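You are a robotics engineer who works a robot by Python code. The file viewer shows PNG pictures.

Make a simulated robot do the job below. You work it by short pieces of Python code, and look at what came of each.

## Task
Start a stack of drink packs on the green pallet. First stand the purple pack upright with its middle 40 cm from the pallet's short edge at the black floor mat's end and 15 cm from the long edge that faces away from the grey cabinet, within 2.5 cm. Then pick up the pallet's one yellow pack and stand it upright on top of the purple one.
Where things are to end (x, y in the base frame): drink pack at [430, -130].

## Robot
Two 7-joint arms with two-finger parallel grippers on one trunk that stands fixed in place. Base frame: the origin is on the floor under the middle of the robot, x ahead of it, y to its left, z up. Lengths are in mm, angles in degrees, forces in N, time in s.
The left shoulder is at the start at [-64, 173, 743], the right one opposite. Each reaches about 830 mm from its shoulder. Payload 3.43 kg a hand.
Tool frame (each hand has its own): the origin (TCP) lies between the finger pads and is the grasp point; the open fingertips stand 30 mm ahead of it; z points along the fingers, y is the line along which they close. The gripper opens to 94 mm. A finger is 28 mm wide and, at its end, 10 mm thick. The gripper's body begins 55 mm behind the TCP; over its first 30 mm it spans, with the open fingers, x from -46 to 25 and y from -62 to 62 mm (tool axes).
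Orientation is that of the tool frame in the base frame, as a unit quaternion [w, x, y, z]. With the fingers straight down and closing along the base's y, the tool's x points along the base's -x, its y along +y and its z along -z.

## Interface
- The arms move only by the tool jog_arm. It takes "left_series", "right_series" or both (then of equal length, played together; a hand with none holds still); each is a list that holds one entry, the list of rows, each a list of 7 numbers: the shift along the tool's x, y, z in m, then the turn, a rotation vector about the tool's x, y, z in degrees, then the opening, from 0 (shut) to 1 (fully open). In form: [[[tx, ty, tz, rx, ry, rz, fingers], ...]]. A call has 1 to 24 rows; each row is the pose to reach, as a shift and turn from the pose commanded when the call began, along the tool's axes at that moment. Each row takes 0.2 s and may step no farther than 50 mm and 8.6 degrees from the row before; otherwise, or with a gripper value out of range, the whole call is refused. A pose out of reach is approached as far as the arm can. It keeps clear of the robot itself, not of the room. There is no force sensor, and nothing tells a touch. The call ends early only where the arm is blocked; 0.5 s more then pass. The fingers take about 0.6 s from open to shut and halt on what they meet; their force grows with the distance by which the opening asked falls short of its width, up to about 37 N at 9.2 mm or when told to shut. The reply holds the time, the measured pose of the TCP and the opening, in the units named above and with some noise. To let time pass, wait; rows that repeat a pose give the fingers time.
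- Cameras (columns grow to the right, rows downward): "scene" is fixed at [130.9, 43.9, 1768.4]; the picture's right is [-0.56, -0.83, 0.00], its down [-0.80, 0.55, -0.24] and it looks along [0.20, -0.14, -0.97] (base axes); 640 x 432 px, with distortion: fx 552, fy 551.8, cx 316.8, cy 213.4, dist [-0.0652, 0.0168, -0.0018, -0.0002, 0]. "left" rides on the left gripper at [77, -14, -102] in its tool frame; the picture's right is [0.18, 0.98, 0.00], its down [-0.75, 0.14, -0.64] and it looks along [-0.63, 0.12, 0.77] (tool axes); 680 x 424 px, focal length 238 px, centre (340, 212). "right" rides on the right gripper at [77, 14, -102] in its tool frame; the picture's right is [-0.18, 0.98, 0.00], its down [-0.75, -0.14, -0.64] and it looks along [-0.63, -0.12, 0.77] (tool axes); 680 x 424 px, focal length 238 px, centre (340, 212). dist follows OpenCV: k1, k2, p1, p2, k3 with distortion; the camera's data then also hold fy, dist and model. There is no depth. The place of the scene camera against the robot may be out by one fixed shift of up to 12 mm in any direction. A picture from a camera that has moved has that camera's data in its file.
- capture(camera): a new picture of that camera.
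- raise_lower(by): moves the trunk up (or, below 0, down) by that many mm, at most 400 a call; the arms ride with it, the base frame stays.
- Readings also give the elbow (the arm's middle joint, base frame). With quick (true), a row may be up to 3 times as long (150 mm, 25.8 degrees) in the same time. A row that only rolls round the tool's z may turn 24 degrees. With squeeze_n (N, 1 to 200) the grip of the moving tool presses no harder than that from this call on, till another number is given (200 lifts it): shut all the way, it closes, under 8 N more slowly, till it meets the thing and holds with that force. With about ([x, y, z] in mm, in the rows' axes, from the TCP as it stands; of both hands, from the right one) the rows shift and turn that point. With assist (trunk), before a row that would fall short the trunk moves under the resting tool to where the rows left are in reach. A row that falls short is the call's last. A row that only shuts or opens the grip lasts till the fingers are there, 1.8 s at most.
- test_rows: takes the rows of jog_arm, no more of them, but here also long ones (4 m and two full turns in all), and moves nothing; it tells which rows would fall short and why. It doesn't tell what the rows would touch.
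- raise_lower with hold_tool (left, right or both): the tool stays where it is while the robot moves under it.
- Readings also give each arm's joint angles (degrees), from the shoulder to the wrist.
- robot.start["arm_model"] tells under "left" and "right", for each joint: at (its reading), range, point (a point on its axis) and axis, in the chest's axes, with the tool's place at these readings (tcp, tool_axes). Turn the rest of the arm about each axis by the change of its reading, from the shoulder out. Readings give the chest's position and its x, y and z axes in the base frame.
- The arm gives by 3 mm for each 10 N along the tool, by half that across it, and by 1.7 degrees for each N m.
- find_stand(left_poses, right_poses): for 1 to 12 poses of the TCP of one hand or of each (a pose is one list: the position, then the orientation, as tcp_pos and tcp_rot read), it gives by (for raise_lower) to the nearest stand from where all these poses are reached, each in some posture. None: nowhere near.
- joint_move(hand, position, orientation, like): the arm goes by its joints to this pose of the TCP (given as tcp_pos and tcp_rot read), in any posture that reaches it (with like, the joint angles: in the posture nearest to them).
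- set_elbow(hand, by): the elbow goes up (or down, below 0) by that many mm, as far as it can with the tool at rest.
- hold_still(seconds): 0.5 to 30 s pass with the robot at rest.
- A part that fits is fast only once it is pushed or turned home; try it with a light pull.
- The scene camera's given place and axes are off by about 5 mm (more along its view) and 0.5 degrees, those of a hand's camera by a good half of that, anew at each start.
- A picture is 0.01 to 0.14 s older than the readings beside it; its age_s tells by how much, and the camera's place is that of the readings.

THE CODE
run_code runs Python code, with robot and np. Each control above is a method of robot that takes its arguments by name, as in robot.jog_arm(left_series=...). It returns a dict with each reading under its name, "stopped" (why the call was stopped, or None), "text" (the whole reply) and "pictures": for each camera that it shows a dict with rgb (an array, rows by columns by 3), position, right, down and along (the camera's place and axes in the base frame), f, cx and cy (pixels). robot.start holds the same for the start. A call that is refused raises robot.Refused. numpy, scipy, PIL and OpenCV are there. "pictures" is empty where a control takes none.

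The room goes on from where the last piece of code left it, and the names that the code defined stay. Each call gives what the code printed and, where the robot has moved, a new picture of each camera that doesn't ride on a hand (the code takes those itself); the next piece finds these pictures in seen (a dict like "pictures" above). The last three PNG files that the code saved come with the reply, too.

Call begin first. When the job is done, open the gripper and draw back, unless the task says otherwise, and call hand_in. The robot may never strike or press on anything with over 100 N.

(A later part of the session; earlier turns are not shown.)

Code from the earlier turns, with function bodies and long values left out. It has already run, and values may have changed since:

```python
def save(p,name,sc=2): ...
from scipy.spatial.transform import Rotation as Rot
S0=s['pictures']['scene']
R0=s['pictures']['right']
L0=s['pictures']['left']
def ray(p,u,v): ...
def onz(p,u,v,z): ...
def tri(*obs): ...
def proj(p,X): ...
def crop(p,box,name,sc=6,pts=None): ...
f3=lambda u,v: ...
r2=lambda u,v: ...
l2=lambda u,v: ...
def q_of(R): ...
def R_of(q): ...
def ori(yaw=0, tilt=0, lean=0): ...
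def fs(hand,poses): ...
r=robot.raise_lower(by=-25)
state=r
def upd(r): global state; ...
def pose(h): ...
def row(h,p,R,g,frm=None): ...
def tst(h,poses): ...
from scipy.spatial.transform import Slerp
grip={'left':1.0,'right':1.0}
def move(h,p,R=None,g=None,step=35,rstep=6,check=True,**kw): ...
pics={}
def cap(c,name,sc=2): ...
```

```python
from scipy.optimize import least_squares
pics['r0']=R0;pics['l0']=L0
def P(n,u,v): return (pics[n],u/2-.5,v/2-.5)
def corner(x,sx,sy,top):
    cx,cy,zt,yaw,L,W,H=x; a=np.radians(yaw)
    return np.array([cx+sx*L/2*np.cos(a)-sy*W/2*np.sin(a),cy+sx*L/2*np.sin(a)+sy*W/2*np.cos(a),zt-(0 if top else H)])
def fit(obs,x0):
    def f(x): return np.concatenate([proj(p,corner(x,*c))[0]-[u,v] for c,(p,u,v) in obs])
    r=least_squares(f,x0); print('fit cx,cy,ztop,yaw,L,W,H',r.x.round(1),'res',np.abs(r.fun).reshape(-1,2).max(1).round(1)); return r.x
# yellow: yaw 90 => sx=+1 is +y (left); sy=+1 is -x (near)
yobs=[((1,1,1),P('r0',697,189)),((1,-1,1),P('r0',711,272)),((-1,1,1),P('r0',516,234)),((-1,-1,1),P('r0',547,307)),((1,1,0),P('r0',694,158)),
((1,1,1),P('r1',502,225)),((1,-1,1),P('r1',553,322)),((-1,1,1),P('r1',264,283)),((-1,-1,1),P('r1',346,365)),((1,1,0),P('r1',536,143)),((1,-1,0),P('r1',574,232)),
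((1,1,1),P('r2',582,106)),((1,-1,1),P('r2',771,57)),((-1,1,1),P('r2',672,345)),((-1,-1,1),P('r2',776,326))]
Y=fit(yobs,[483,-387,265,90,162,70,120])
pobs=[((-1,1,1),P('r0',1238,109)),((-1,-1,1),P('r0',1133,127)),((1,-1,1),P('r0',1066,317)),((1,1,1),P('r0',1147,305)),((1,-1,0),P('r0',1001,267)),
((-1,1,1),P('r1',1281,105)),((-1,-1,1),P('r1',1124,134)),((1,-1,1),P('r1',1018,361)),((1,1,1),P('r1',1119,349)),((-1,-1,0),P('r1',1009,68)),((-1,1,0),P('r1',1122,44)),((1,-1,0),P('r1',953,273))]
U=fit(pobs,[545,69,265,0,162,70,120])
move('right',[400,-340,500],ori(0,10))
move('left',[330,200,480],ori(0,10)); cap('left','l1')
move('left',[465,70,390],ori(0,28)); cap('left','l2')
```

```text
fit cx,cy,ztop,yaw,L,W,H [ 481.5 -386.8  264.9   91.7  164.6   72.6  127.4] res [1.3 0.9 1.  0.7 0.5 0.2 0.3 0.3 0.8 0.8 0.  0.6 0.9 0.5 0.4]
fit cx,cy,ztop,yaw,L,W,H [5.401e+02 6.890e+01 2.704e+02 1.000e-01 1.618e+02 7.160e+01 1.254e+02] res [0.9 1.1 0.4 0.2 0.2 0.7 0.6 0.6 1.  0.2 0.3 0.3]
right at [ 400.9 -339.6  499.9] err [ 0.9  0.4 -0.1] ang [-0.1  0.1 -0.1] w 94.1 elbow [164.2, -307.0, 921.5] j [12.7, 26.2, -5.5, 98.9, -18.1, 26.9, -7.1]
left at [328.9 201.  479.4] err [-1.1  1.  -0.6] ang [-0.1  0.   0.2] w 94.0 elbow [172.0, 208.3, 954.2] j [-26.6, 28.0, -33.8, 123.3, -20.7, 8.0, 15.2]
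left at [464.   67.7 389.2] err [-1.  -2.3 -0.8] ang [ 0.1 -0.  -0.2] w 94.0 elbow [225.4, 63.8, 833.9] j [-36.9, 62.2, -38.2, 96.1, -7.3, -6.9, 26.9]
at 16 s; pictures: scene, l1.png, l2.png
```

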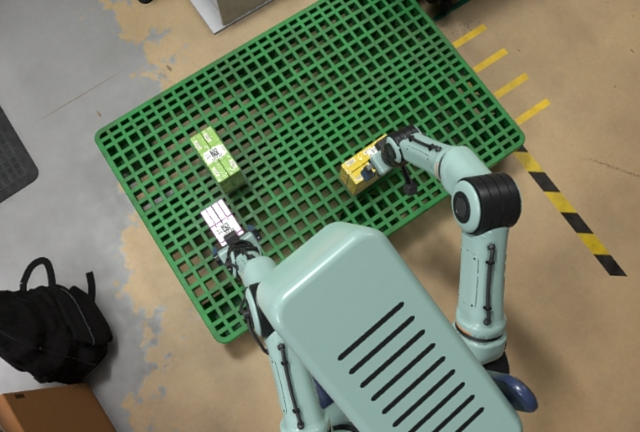

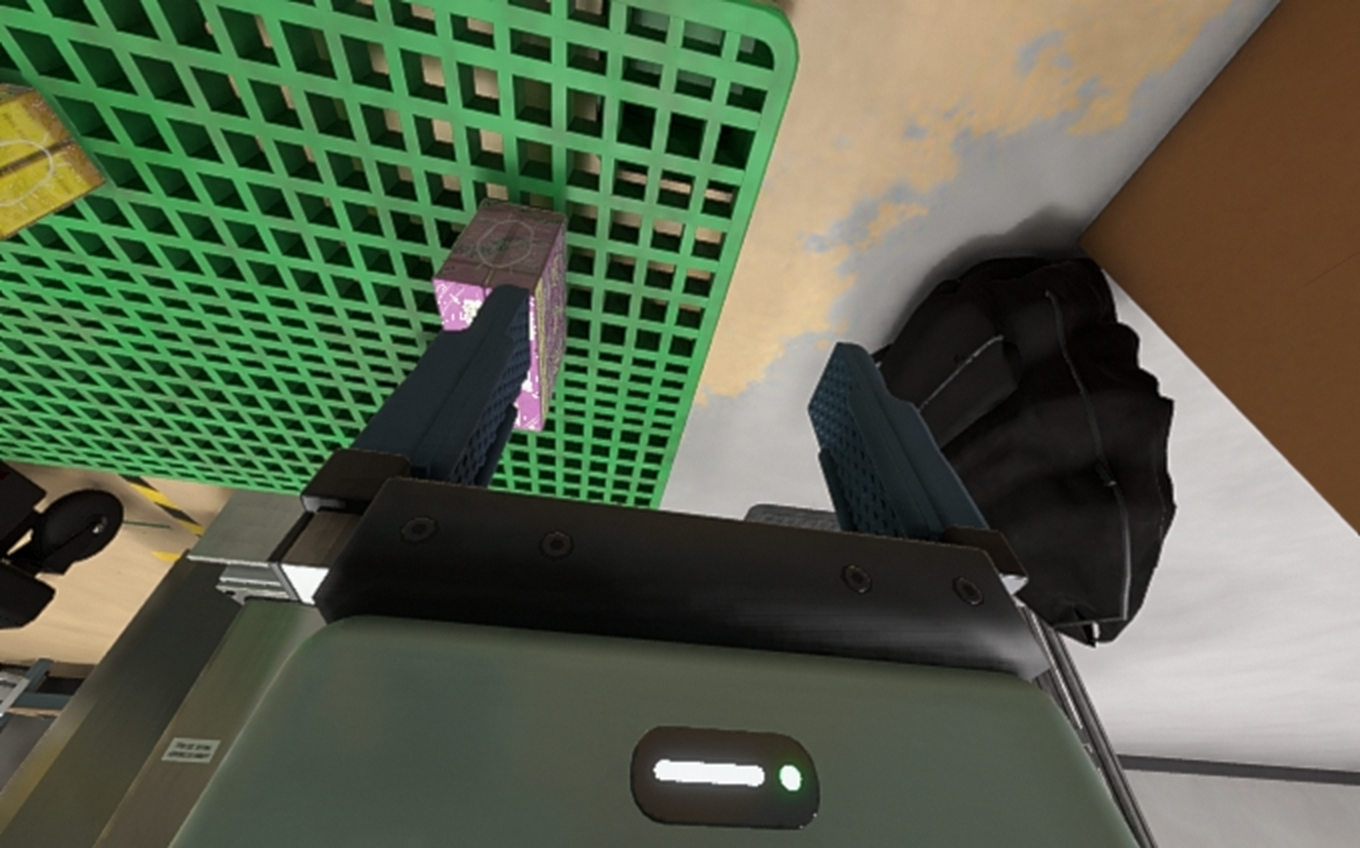

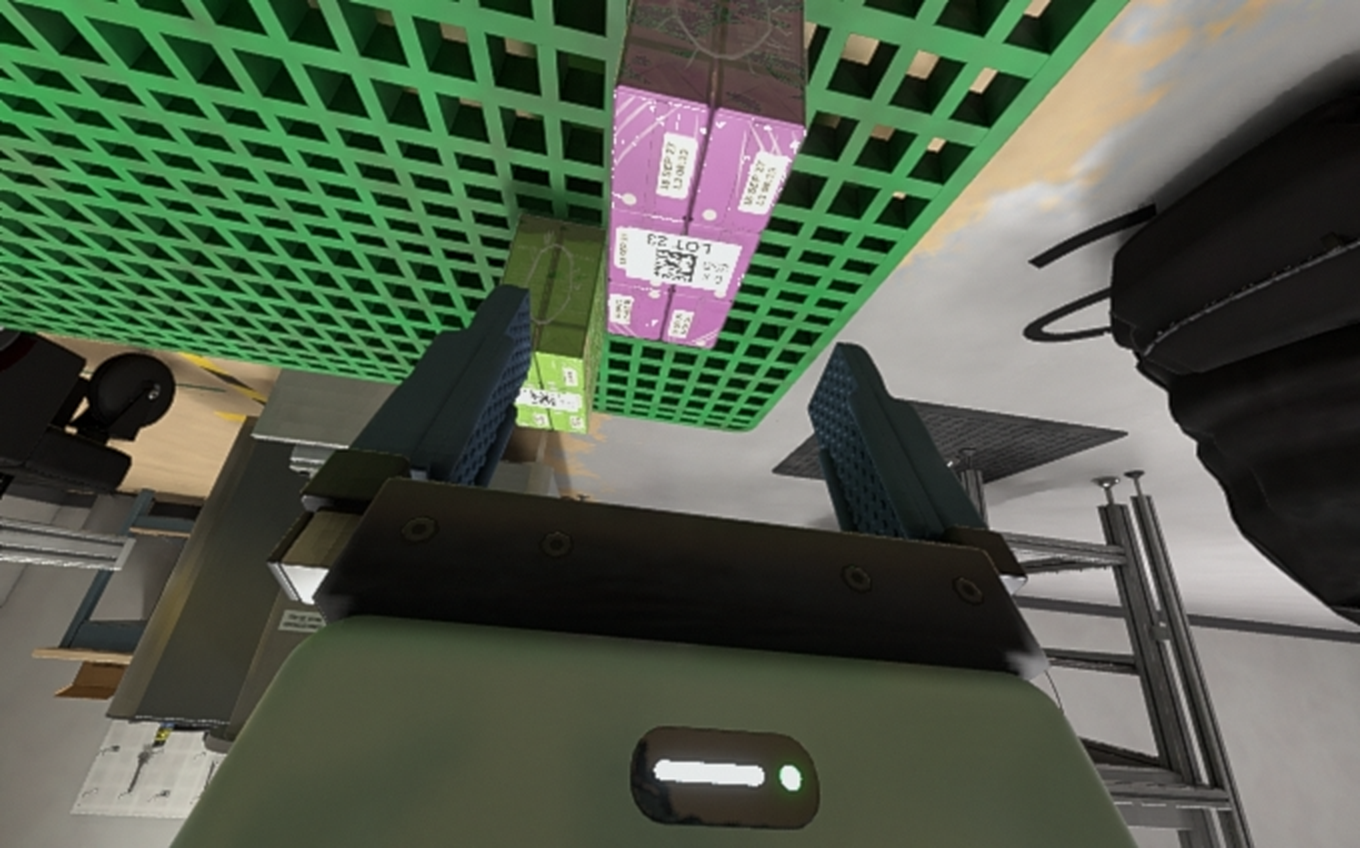

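```python
np.set_printoptions(suppress=True,precision=2)
lobs=[((-1,-1,1),P('l2',616,85)),((-1,1,1),P('l2',806,127)),((1,-1,1),P('l2',608,333)),((1,1,1),P('l2',714,348)),
((-1,-1,1),P('l1',433,279)),((1,1,1),P('l1',543,431)),((-1,-1,0),P('l1',484,199)),((-1,1,0),P('l1',566,214)),
((-1,-1,1),P('l0',245,374)),((-1,1,1),P('l0',339,385)),((-1,-1,0),P('l0',329,305)),((-1,1,0),P('l0',401,316))]
UL=fit(lobs,U); UA=fit(lobs+pobs,U)
zp=141
print('short edge');
for o in [P('l1',797,80),P('l1',730,270),P('l1',662,500),P('l2',1128,0),P('l2',900,262),P('l0',567,220),P('l0',558,480),P('r0',1340,0),P('r0',1100,450),P('r1',1360,42),P('r1',1075,440)]: print(onz(*o,zp).round())
print('long edge')
for o in [P('l0',10,52),P('l0',300,112),P('l0',520,158),P('r0',130,80),P('r0',440,5),P('r2',290,0),P('r2',590,410)]: print(onz(*o,zp).round())
for t in (25,30):
  print(t,tst('left',[([541,69,300],ori(0,t)),([541,69,250],ori(0,t)),([535,69,290],ori(0,t)),([430,-130,290],ori(0,t)),([430,-130,248],ori(0,t))]))
  print(t,tst('left',[([535,69,290],ori(0,t)),([430,-130,290],ori(-30,t)),([430,-130,248],ori(-30,t))]))
  print(t,tst('left',[([535,69,290],ori(0,t)),([430,-130,290],ori(-90,t)),([430,-130,248],ori(-90,t))]))
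for yw in (0,-45,-90):
  print(yw,tst('right',[([481,-387,300],ori(-88,25)),([481,-387,250],ori(-88,25)),([470,-350,420],ori(-88,25)),([430,-130,420],ori(yw,25)),([430,-130,375],ori(yw,25))]))
```

```text
fit cx,cy,ztop,yaw,L,W,H [545.2  71.7 265.    0.4 163.   72.5 127.9] res [0.6 0.6 0.7 0.2 0.6 0.7 0.5 0.7 0.6 1.2 0.6 0.6]
fit cx,cy,ztop,yaw,L,W,H [542.7  72.  267.4   0.1 162.4  72.  127.2] res [1.1 2.3 0.4 0.6 0.5 0.8 0.3 0.5 0.9 2.  0.3 0.1 0.7 1.7 0.6 0.1 0.4 1.2
 1.3 0.3 1.2 0.7 0.3 0.6]
short edge
[323. 276. 141.]
[484. 269. 141.]
[929. 271. 141.]
[451. 270. 141.]
[641. 268. 141.]
[329. 279. 141.]
[686. 278. 141.]
[425. 269. 141.]
[968. 262. 141.]
[491. 271. 141.]
[941. 272. 141.]
long edge
[ 283. -145.  141.]
[284.  61. 141.]
[285. 237. 141.]
[ 278. -818.  141.]
[ 283. -503.  141.]
[ 289. -294.  141.]
[ 284. -770.  141.]
25 every row is in reach
25 every row is in reach
25 every row is in reach
30 every row is in reach
30 every row is in reach
30 every row is in reach
0 every row is in reach
-45 every row is in reach
-90 every row is in reach
at 16 s; pictures: scene
```

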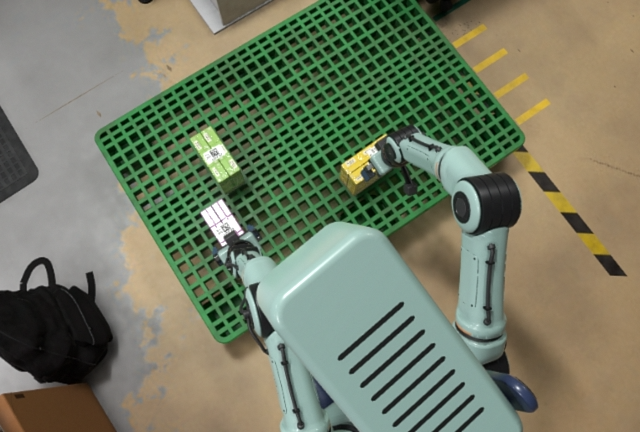

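```python
Rg=ori(0.3,25)
move('left',[530,71.5,315],Rg); move('left',[530,71.5,312],Rg)
p=cap('left','l3')
cs=[(a,b,1) for a in(1,-1) for b in (1,-1)]
print(proj(p,[corner(UL,*c) for c in cs])*2+1)
```

```text
left at [530.3  74.  316. ] err [0.3 2.5 1. ] ang [0.1 0.4 0.1] w 94.0 elbow [253.0, 98.1, 733.4] j [-21.1, 75.2, -28.4, 65.0, -9.6, 8.6, 23.9]
left at [529.4  71.1 311.9] err [-0.6 -0.4 -0.1] ang [-0.2 -0.1  0. ] w 94.0 elbow [256.3, 96.1, 727.2] j [-20.9, 76.0, -28.4, 64.4, -9.5, 8.0, 24.1]
[[726.22 420.01]
 [580.47 398.28]
 [936.74  68.99]
 [558.52 -25.53]]
at 19 s; pictures: scene, l3.png
```

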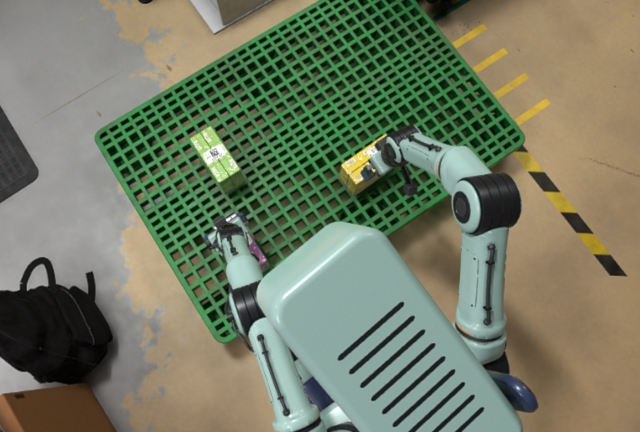

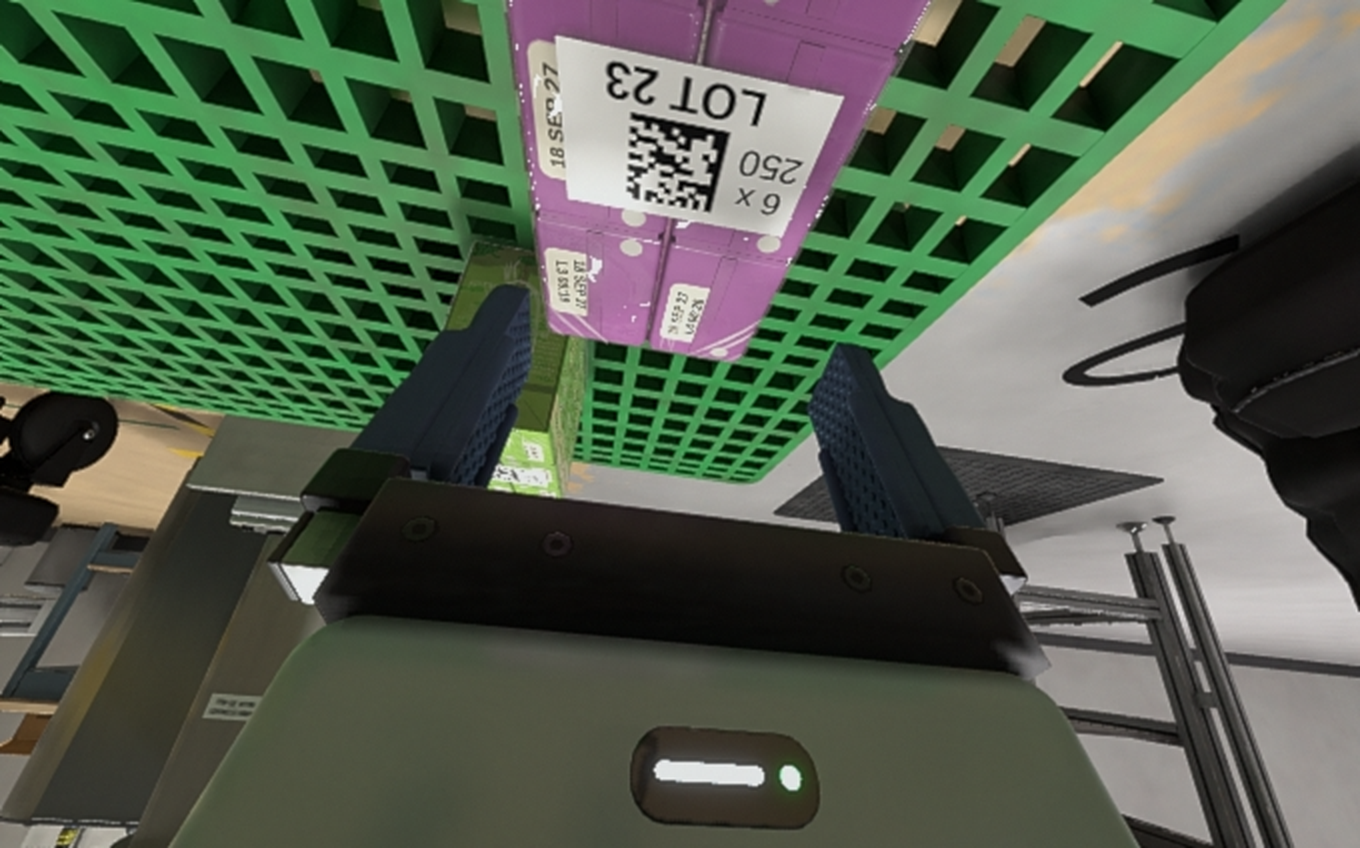

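```python
S1=seen['scene']
crop(S1,(170,110,310,300),'a.png',5); crop(S0,(170,110,310,300),'b.png',5)
p=cap('left','l4'); print({a:b for a,b in p.items() if a!='rgb'}); print({a:b for a,b in pics['l3'].items() if a!='rgb'})
for u,v in [(549,332),(743,360),(510,0),(930,0)]: print(onz(*P('l3',u,v),266))
```

```text
{'position': array([417.2,  57.5, 370.7]), 'right': array([-0.17,  0.98, -0.08]), 'down': array([0.41, 0.15, 0.9 ]), 'along': array([ 0.9 ,  0.12, -0.43]), 'f': 238.4, 'cx': 340.0, 'cy': 212.0, 'age_s': 0.013}
{'position': array([417.2,  57.5, 370.7]), 'right': array([-0.17,  0.98, -0.08]), 'down': array([0.41, 0.15, 0.9 ]), 'along': array([ 0.9 ,  0.12, -0.43]), 'f': 238.4, 'cx': 340.0, 'cy': 212.0, 'age_s': 0.013}
[573.74  25.22 266.  ]
[570.59 100.52 266.  ]
[469.17  26.01 266.  ]
[453.72  99.   266.  ]
at 19 s; pictures: a.png, b.png, l4.png
```

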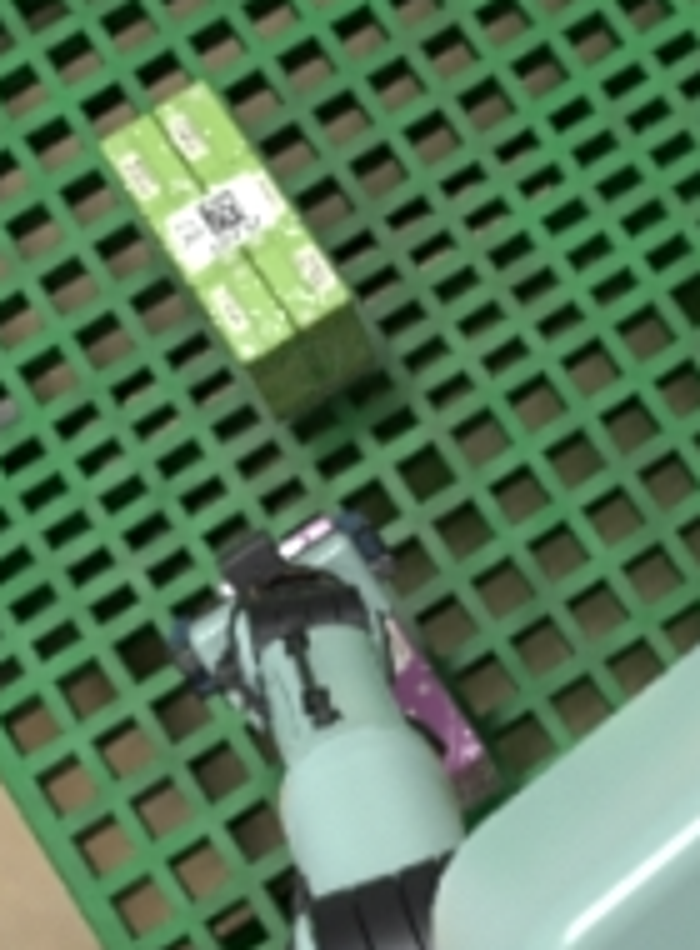

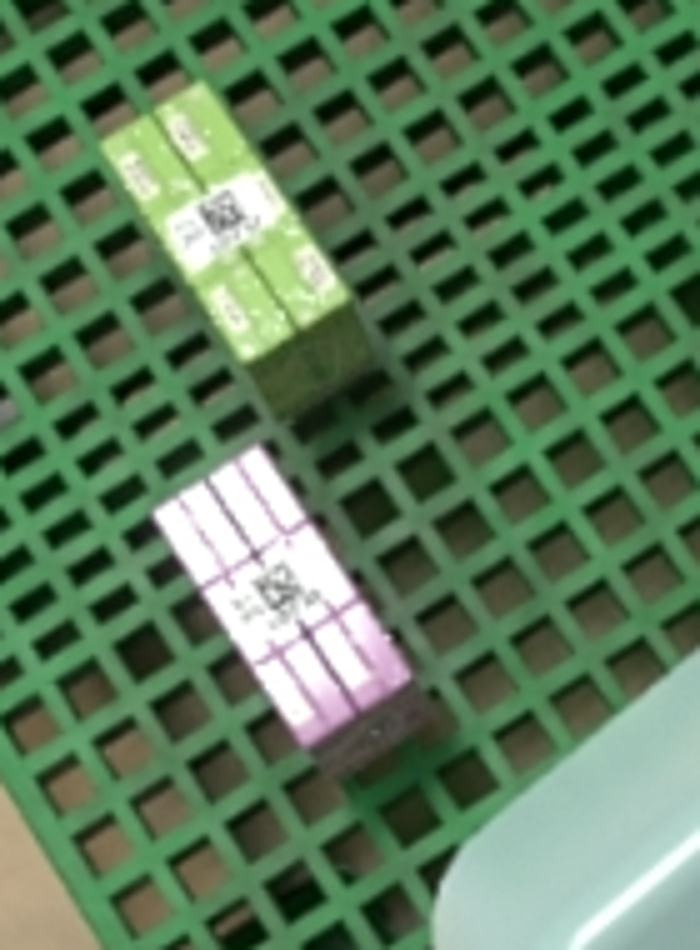

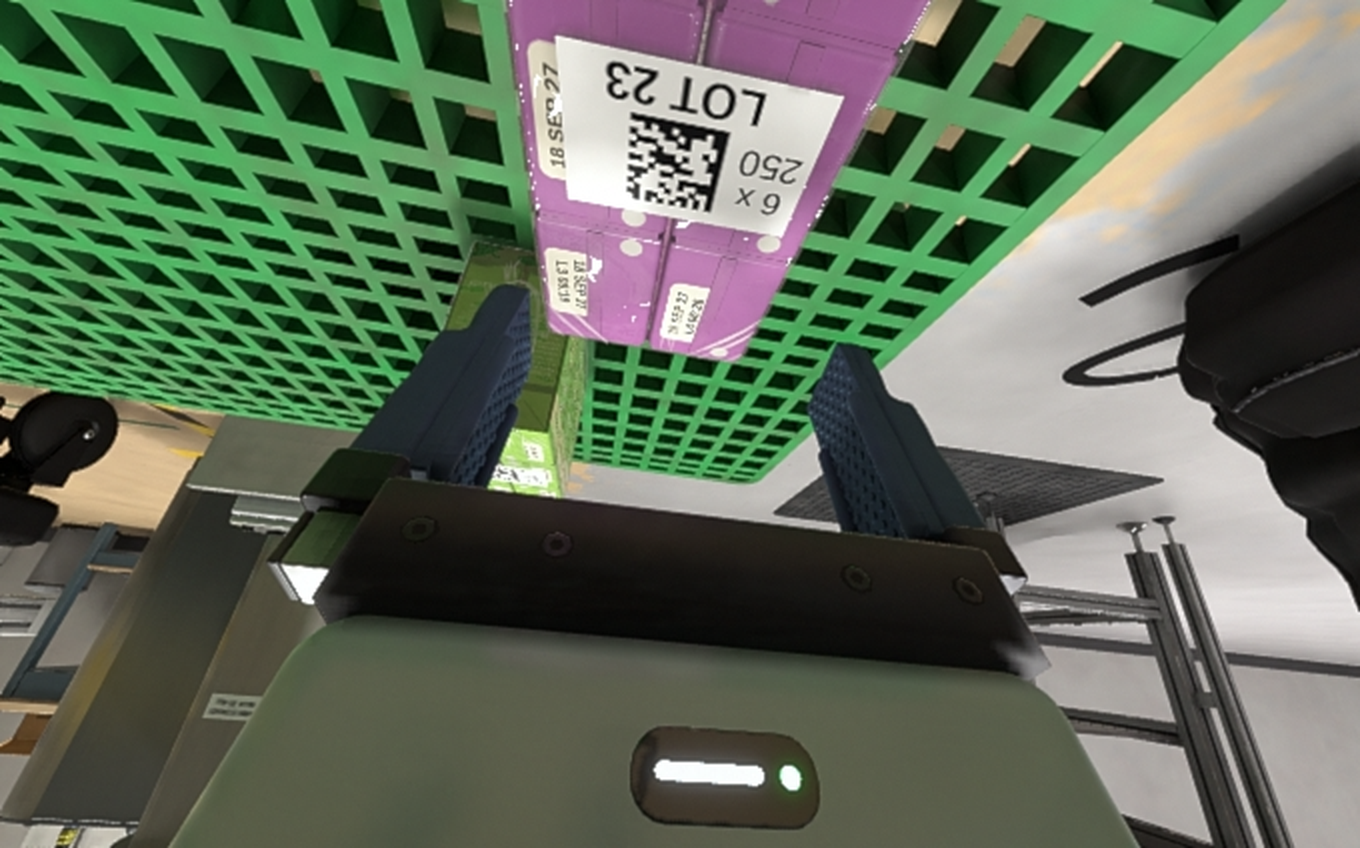

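```python
move('left',[500,68,370],Rg); move('left',[430,64,385],Rg); cap('left','l5')
move('left',[465,63,330],Rg); cap('left','l6')
```

```text
left at [498.8  66.9 369. ] err [-1.2 -1.1 -1. ] ang [-0.3 -0.1 -0. ] w 94.0 elbow [243.2, 86.7, 799.0] j [-29.5, 65.4, -32.4, 82.3, -8.9, 3.2, 25.3]
left at [432.7  65.4 385.2] err [2.7 1.4 0.2] ang [ 0.3 -0.2 -0. ] w 94.0 elbow [218.8, 55.1, 842.5] j [-39.5, 61.5, -38.7, 101.2, -5.9, -7.3, 27.2]
left at [465.   64.1 329.2] err [ 0.   1.1 -0.8] ang [ 0.4 -0.1  0. ] w 94.0 elbow [237.7, 59.1, 782.9] j [-31.8, 70.7, -35.3, 87.0, -5.9, -4.5, 27.1]
at 23 s; pictures: scene, l5.png, l6.png
```

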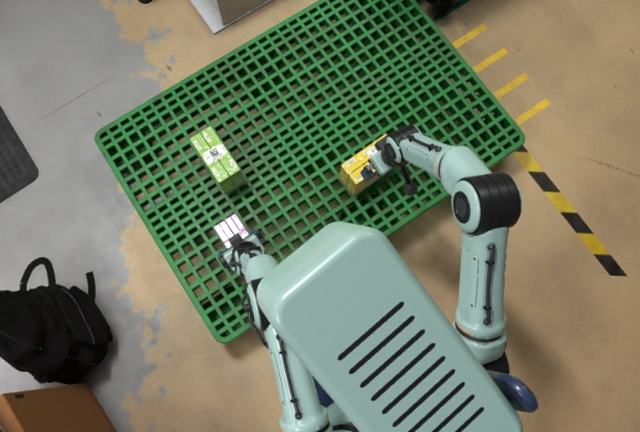

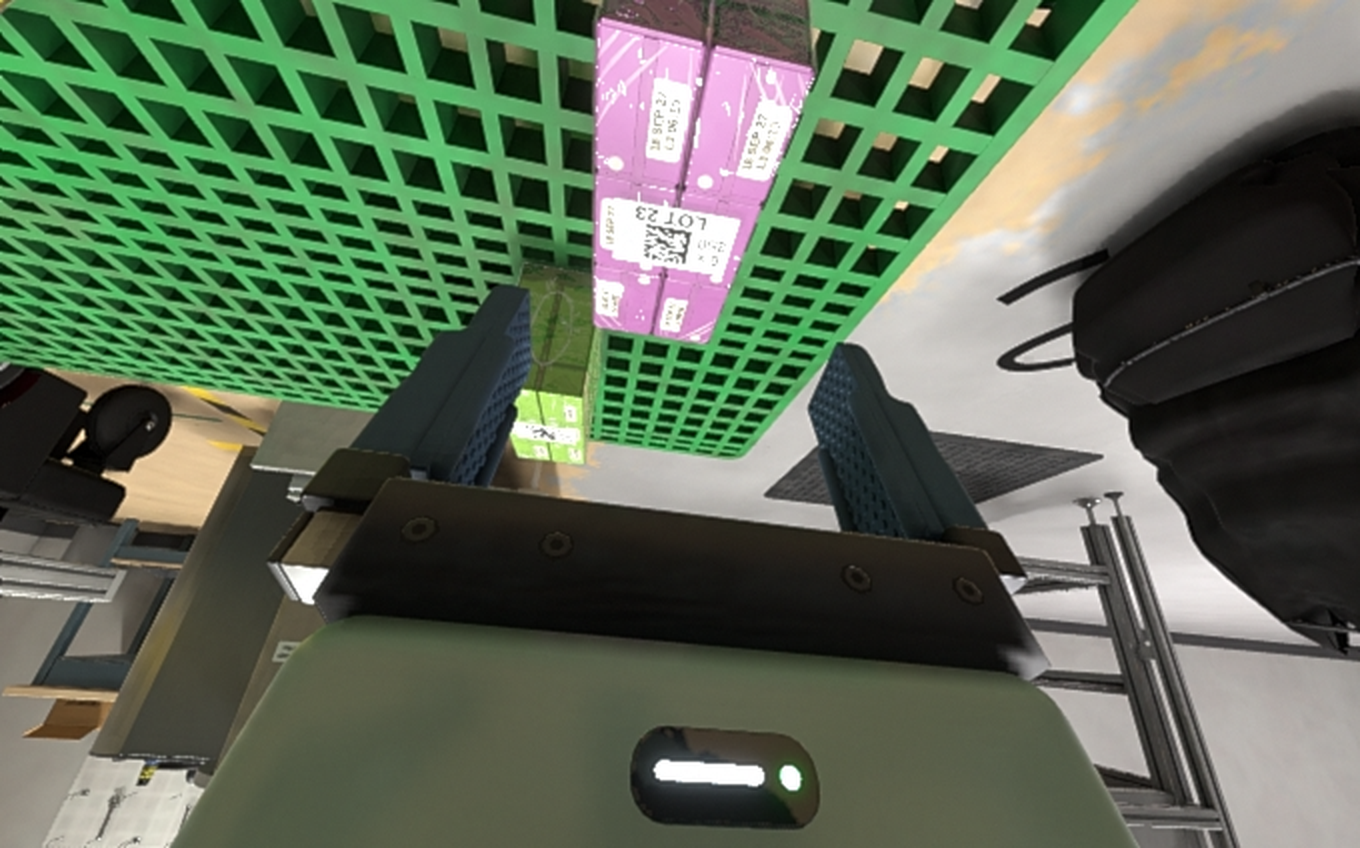

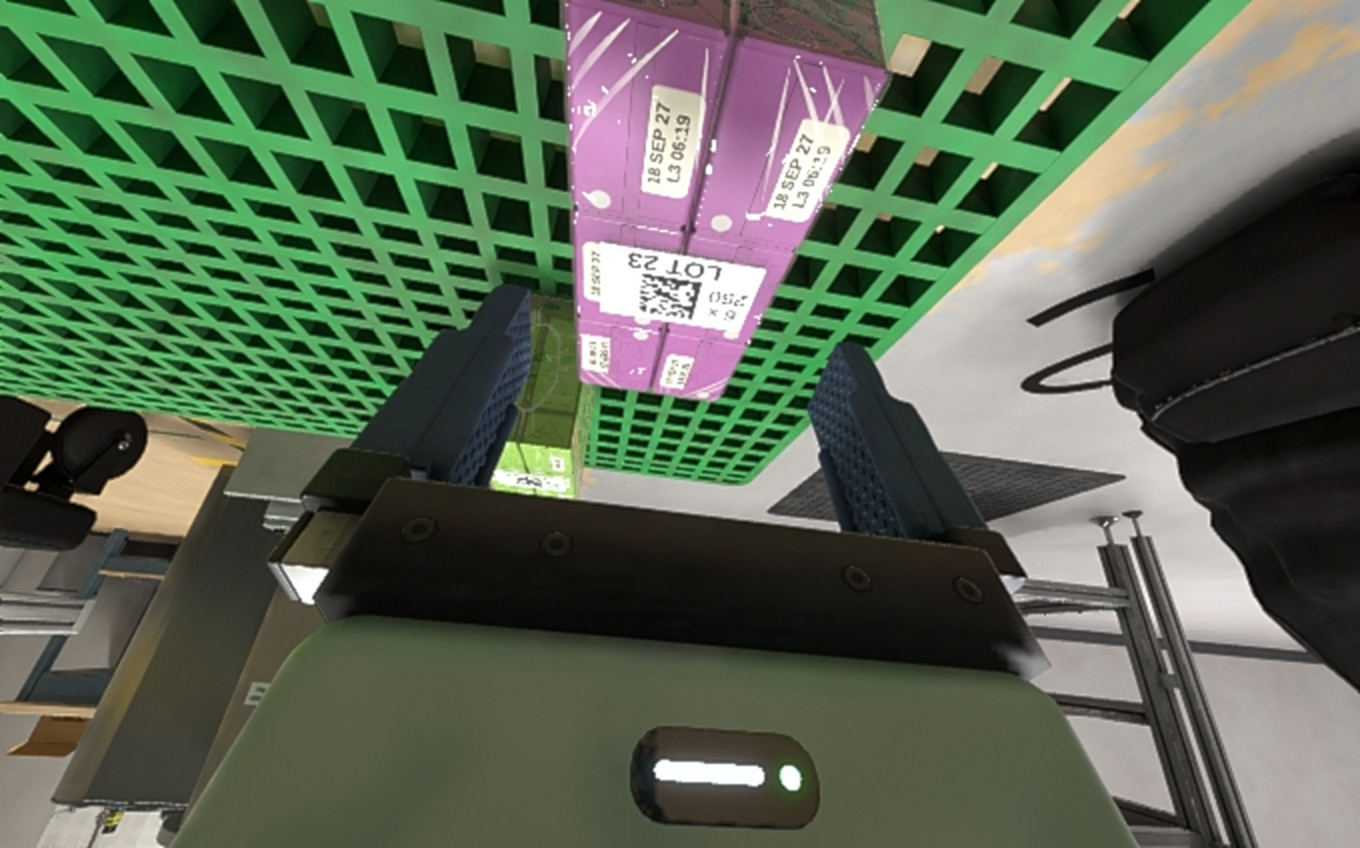

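```python
o2=[((-1,-1,1),P('l5',598,16)),((-1,1,1),P('l5',815,68)),((1,-1,1),P('l5',594,326)),((1,1,1),P('l5',709,343)),
((-1,1,1),P('l6',890,70)),((1,-1,1),P('l6',581,382)),((1,1,1),P('l6',719,401)),((1,-1,1),P('l3',549,332)),((1,1,1),P('l3',743,360))]
U2=fit(o2,UL)
assert abs(U2[0]-490)<10 and abs(U2[1]-63)<6 and abs(U2[3])<4
Rg=ori(U2[3],25)
move('left',[U2[0]-3,U2[1],305],Rg,step=15); move('left',[U2[0]-3,U2[1],302],Rg); cap('left','l7')
print(proj(pics['l7'],[corner(U2,*c) for c in cs])*2+1)
```

```text
fit cx,cy,ztop,yaw,L,W,H [487.9  62.3 266.9   0.4 163.4  72.4 127.9] res [1.5 1.2 0.6 1.1 1.4 0.2 0.3 1.8 1.4]
left at [485.1  61.1 304.2] err [ 0.2 -1.2 -0.8] ang [-0.1  0.2 -0. ] w 94.0 elbow [245.0, 69.8, 746.7] j [-27.5, 75.1, -33.0, 77.6, -6.4, -0.8, 26.6]
left at [484.8  61.8 302.5] err [-0.1 -0.5  0.5] ang [-0.3 -0.2 -0.2] w 94.0 elbow [248.6, 69.8, 748.5] j [-27.2, 75.2, -32.8, 77.7, -6.5, -1.7, 26.5]
[[732.26 431.41]
 [577.91 408.68]
 [990.6   39.73]
 [544.28 -76.35]]
at 25 s; pictures: scene, l7.png
```

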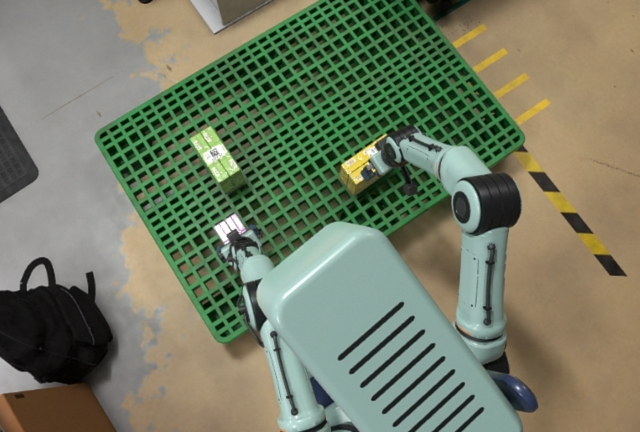

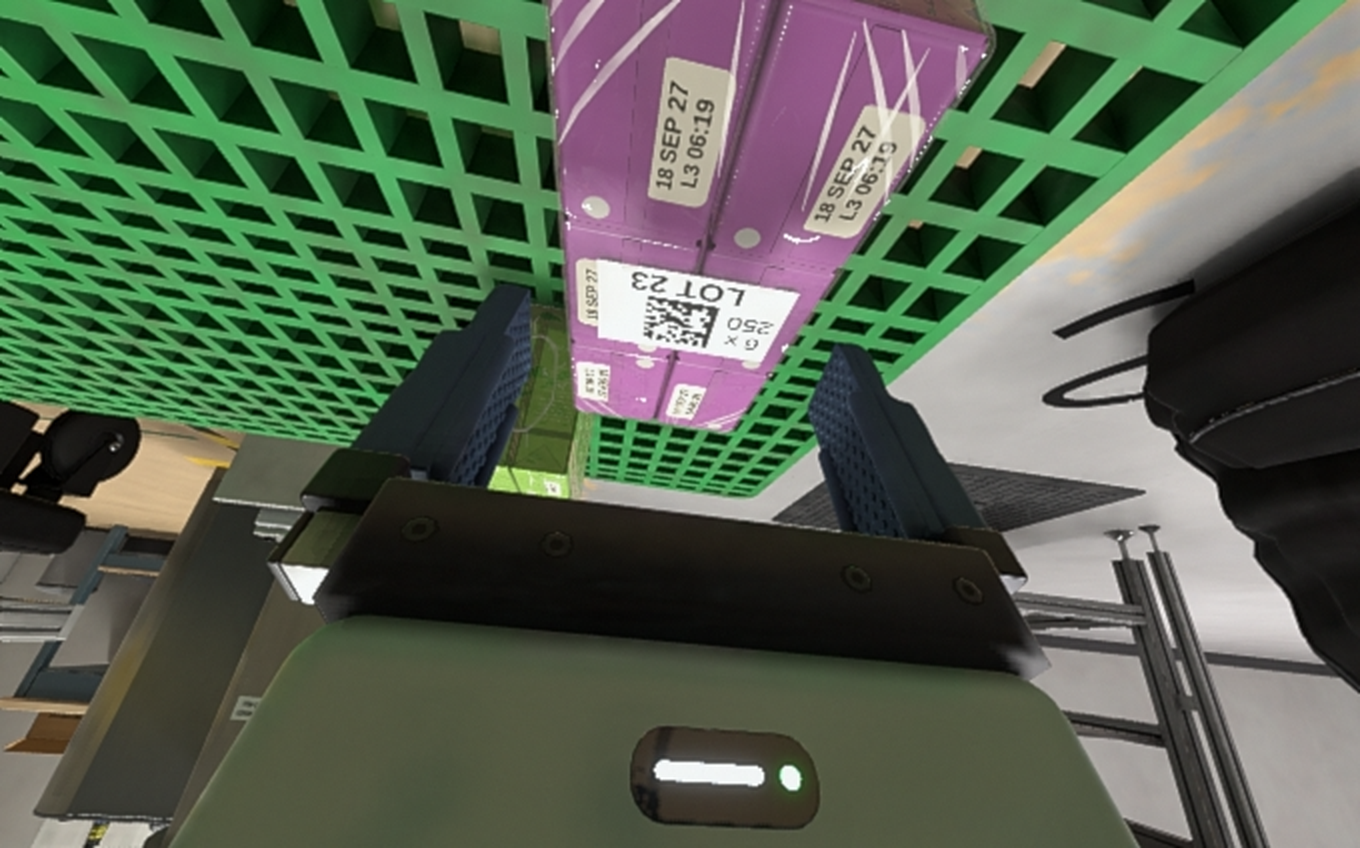

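```python
move('left',[486,62.3,247],Rg,step=12); cap('left','l8')
```

```text
left at [485.2  62.7 247.9] err [-0.8  0.4  0.9] ang [-0.1  0.3 -0.2] w 94.0 elbow [246.9, 72.1, 694.1] j [-22.8, 83.8, -32.4, 67.6, -5.7, -0.7, 26.7]
at 27 s; pictures: scene, l8.png
```

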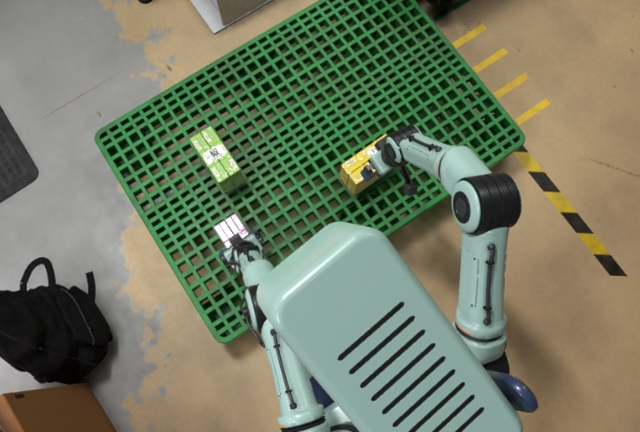

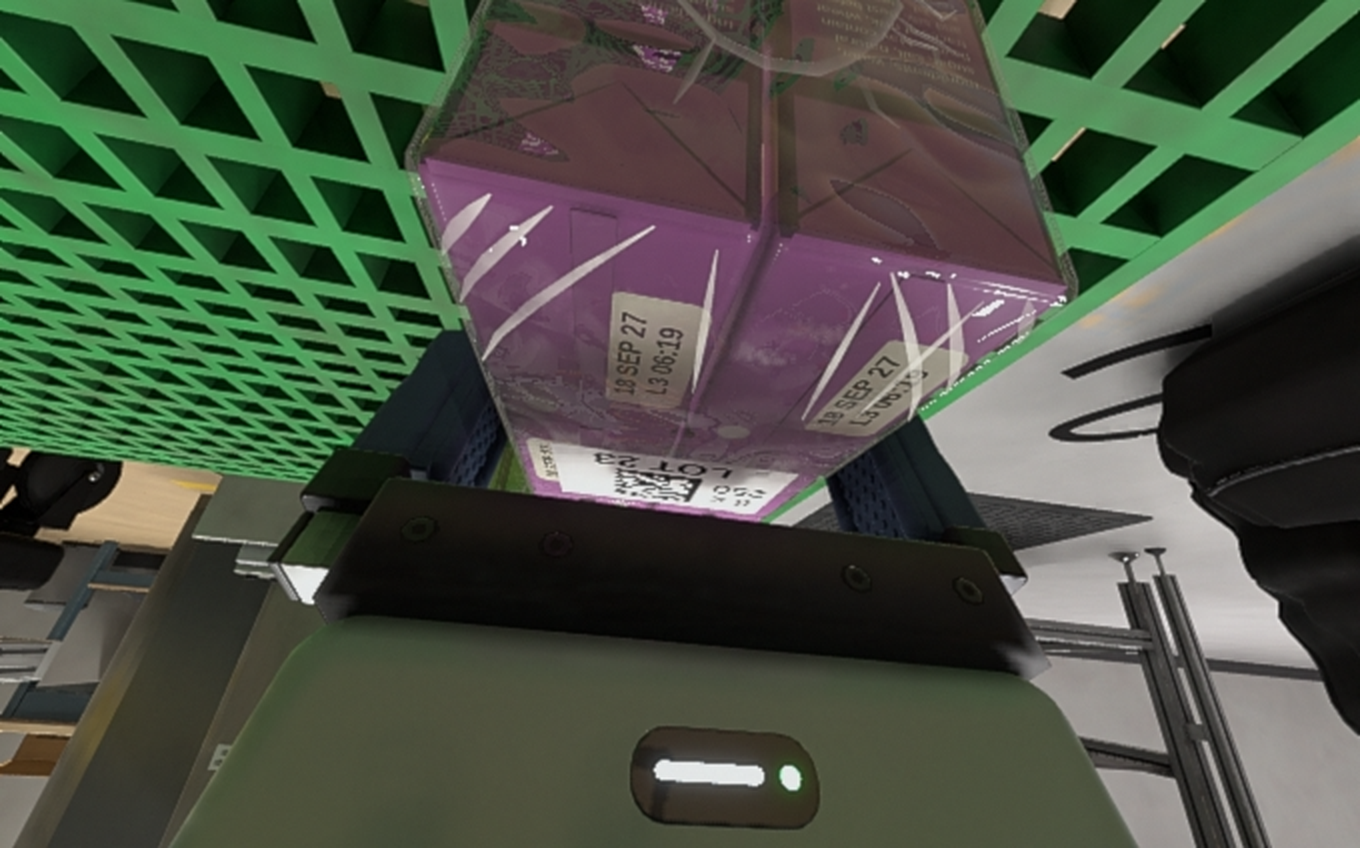

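```python
def setgrip(h,g,n=3,**kw):
    grip[h]=g; r=upd(robot.jog_arm(**{h+'_series':[[[0,0,0,0,0,0,g]]*n]},**kw)); print(h,r[h+'_tcp_pos'],r[h+'_tcp_rot'],'w',r[h+'_gripper_width'],r['stopped']); return r
setgrip('left',0.8,2); setgrip('left',0.0,3); cap('left','l9'); Pg=pose('left')
if state['left_gripper_width']>62:
    move('left',Pg[0]+[0,0,38],Pg[1],step=10); cap('left','l10')
```

```text
left [485.3, 62.3, 247.8] [0.215, -0.002, 0.977, 0.0] w 79.2 None
left [484.9, 63.0, 247.8] [0.215, -0.008, 0.977, 0.002] w 79.2 None
left at [484.9  63.7 284.9] err [ 0.   0.7 -0.9] ang [ 0.   0.1 -0.2] w 79.1 elbow [248.4, 69.7, 730.4] j [-26.0, 77.9, -32.9, 74.6, -5.5, -1.0, 26.5]
at 31 s; pictures: scene, l9.png, l10.png
```

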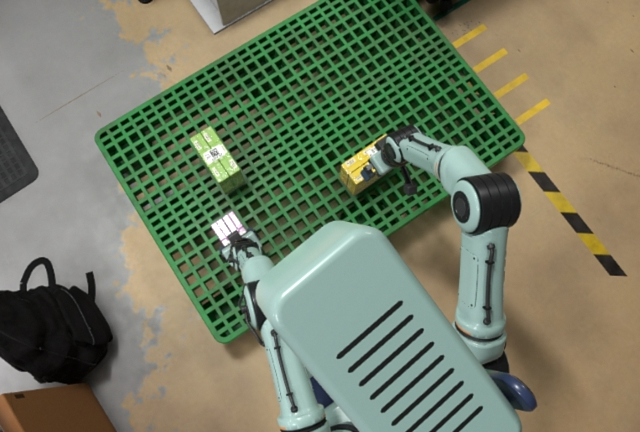

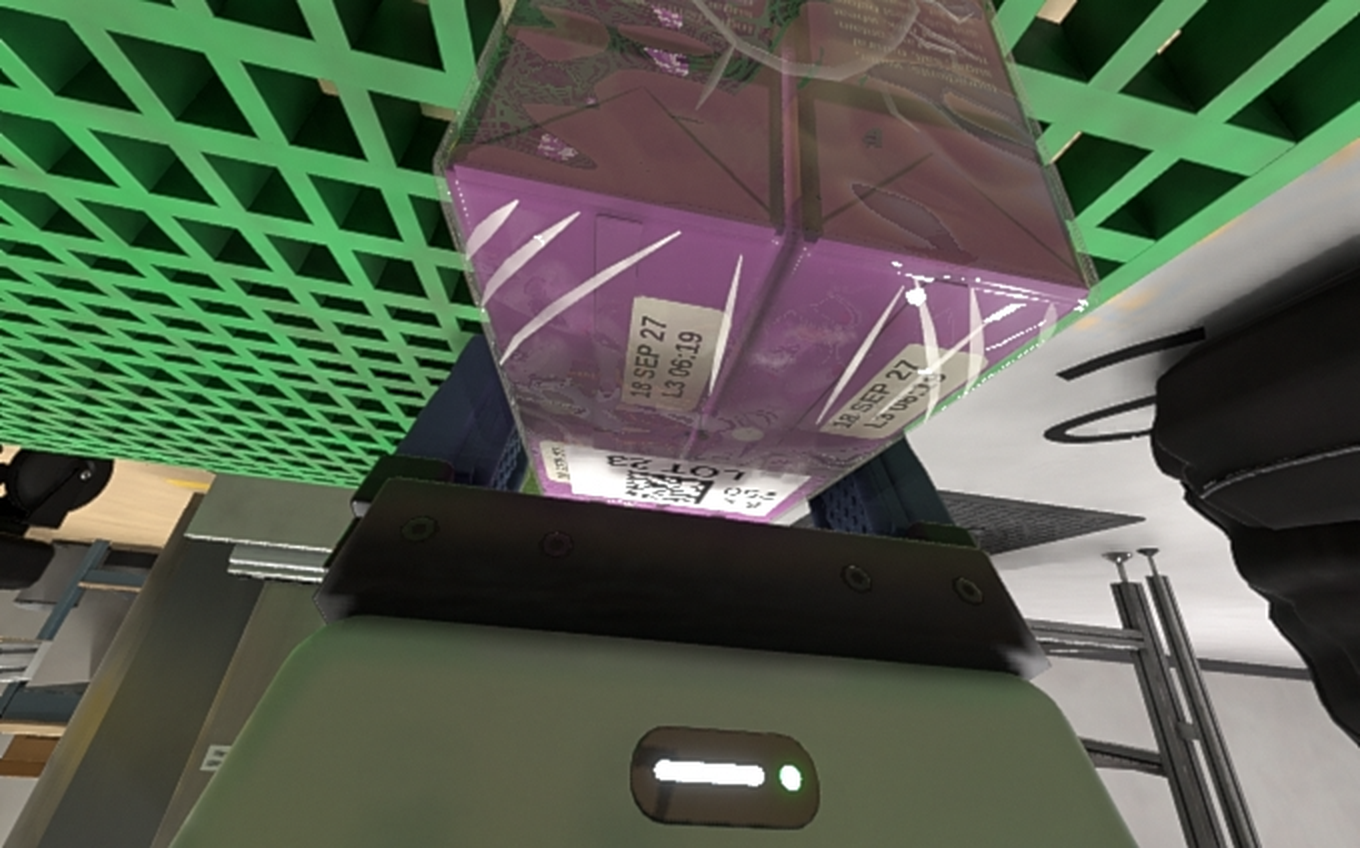

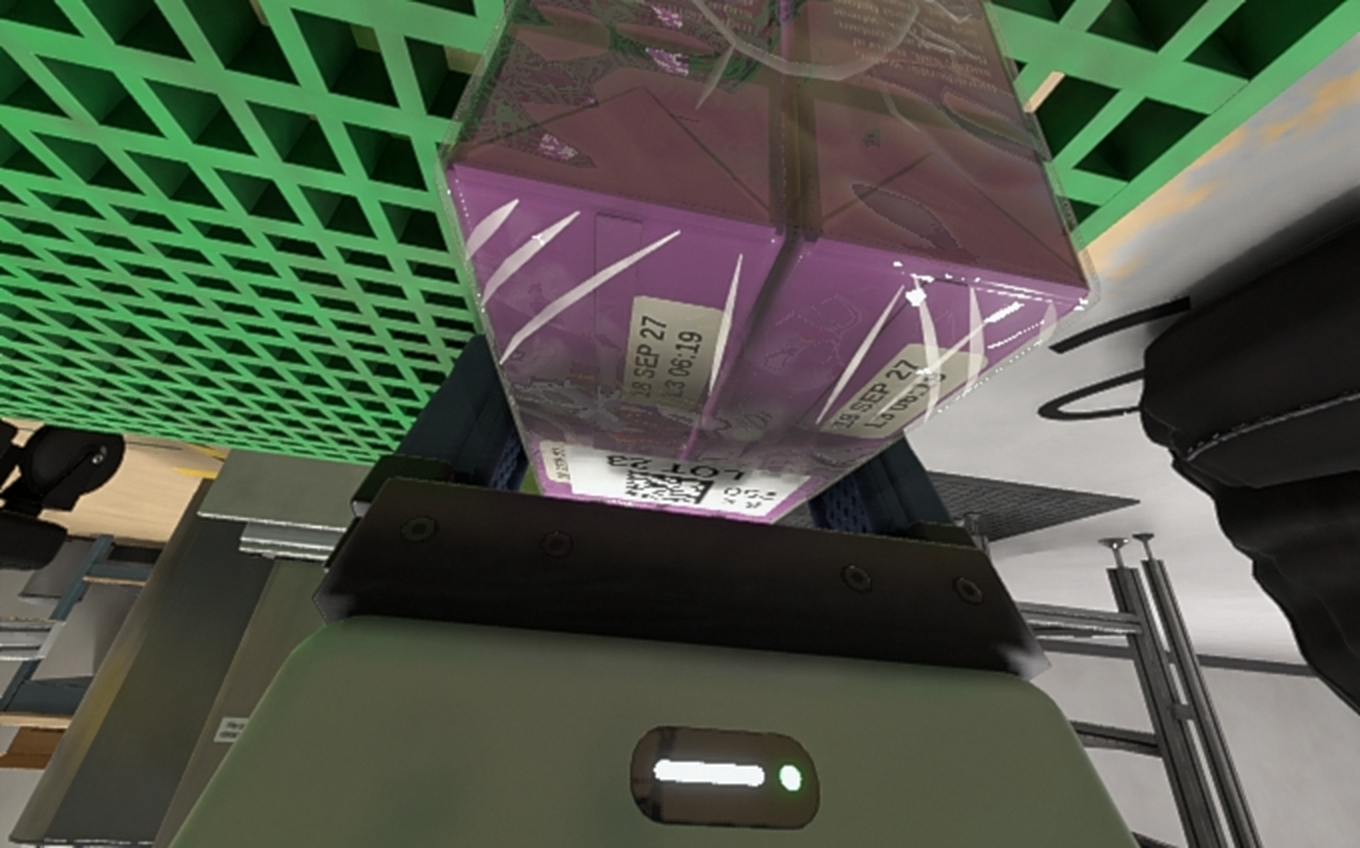

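```python
Rp=ori(0,25)
move('left',[427.5,-130,285],Rp,step=18); move('left',[427.5,-130,268],Rp,step=8); cap('left','l11'); cap('right','r3')
```

```text
left at [ 427.4 -130.7  284.7] err [-0.1 -0.7 -0.3] ang [-0.3 -0.1 -0.3] w 79.1 elbow [160.2, -59.0, 702.6] j [-50.7, 94.8, -44.4, 64.0, 9.1, 11.2, 42.6]
left at [ 426.7 -130.3  267.5] err [-0.8 -0.3 -0.5] ang [ 0.2 -0.2 -0.1] w 79.1 elbow [159.8, -63.0, 686.3] j [-49.7, 97.8, -45.5, 61.0, 9.5, 11.5, 43.7]
at 36 s; pictures: scene, l11.png, r3.png
```

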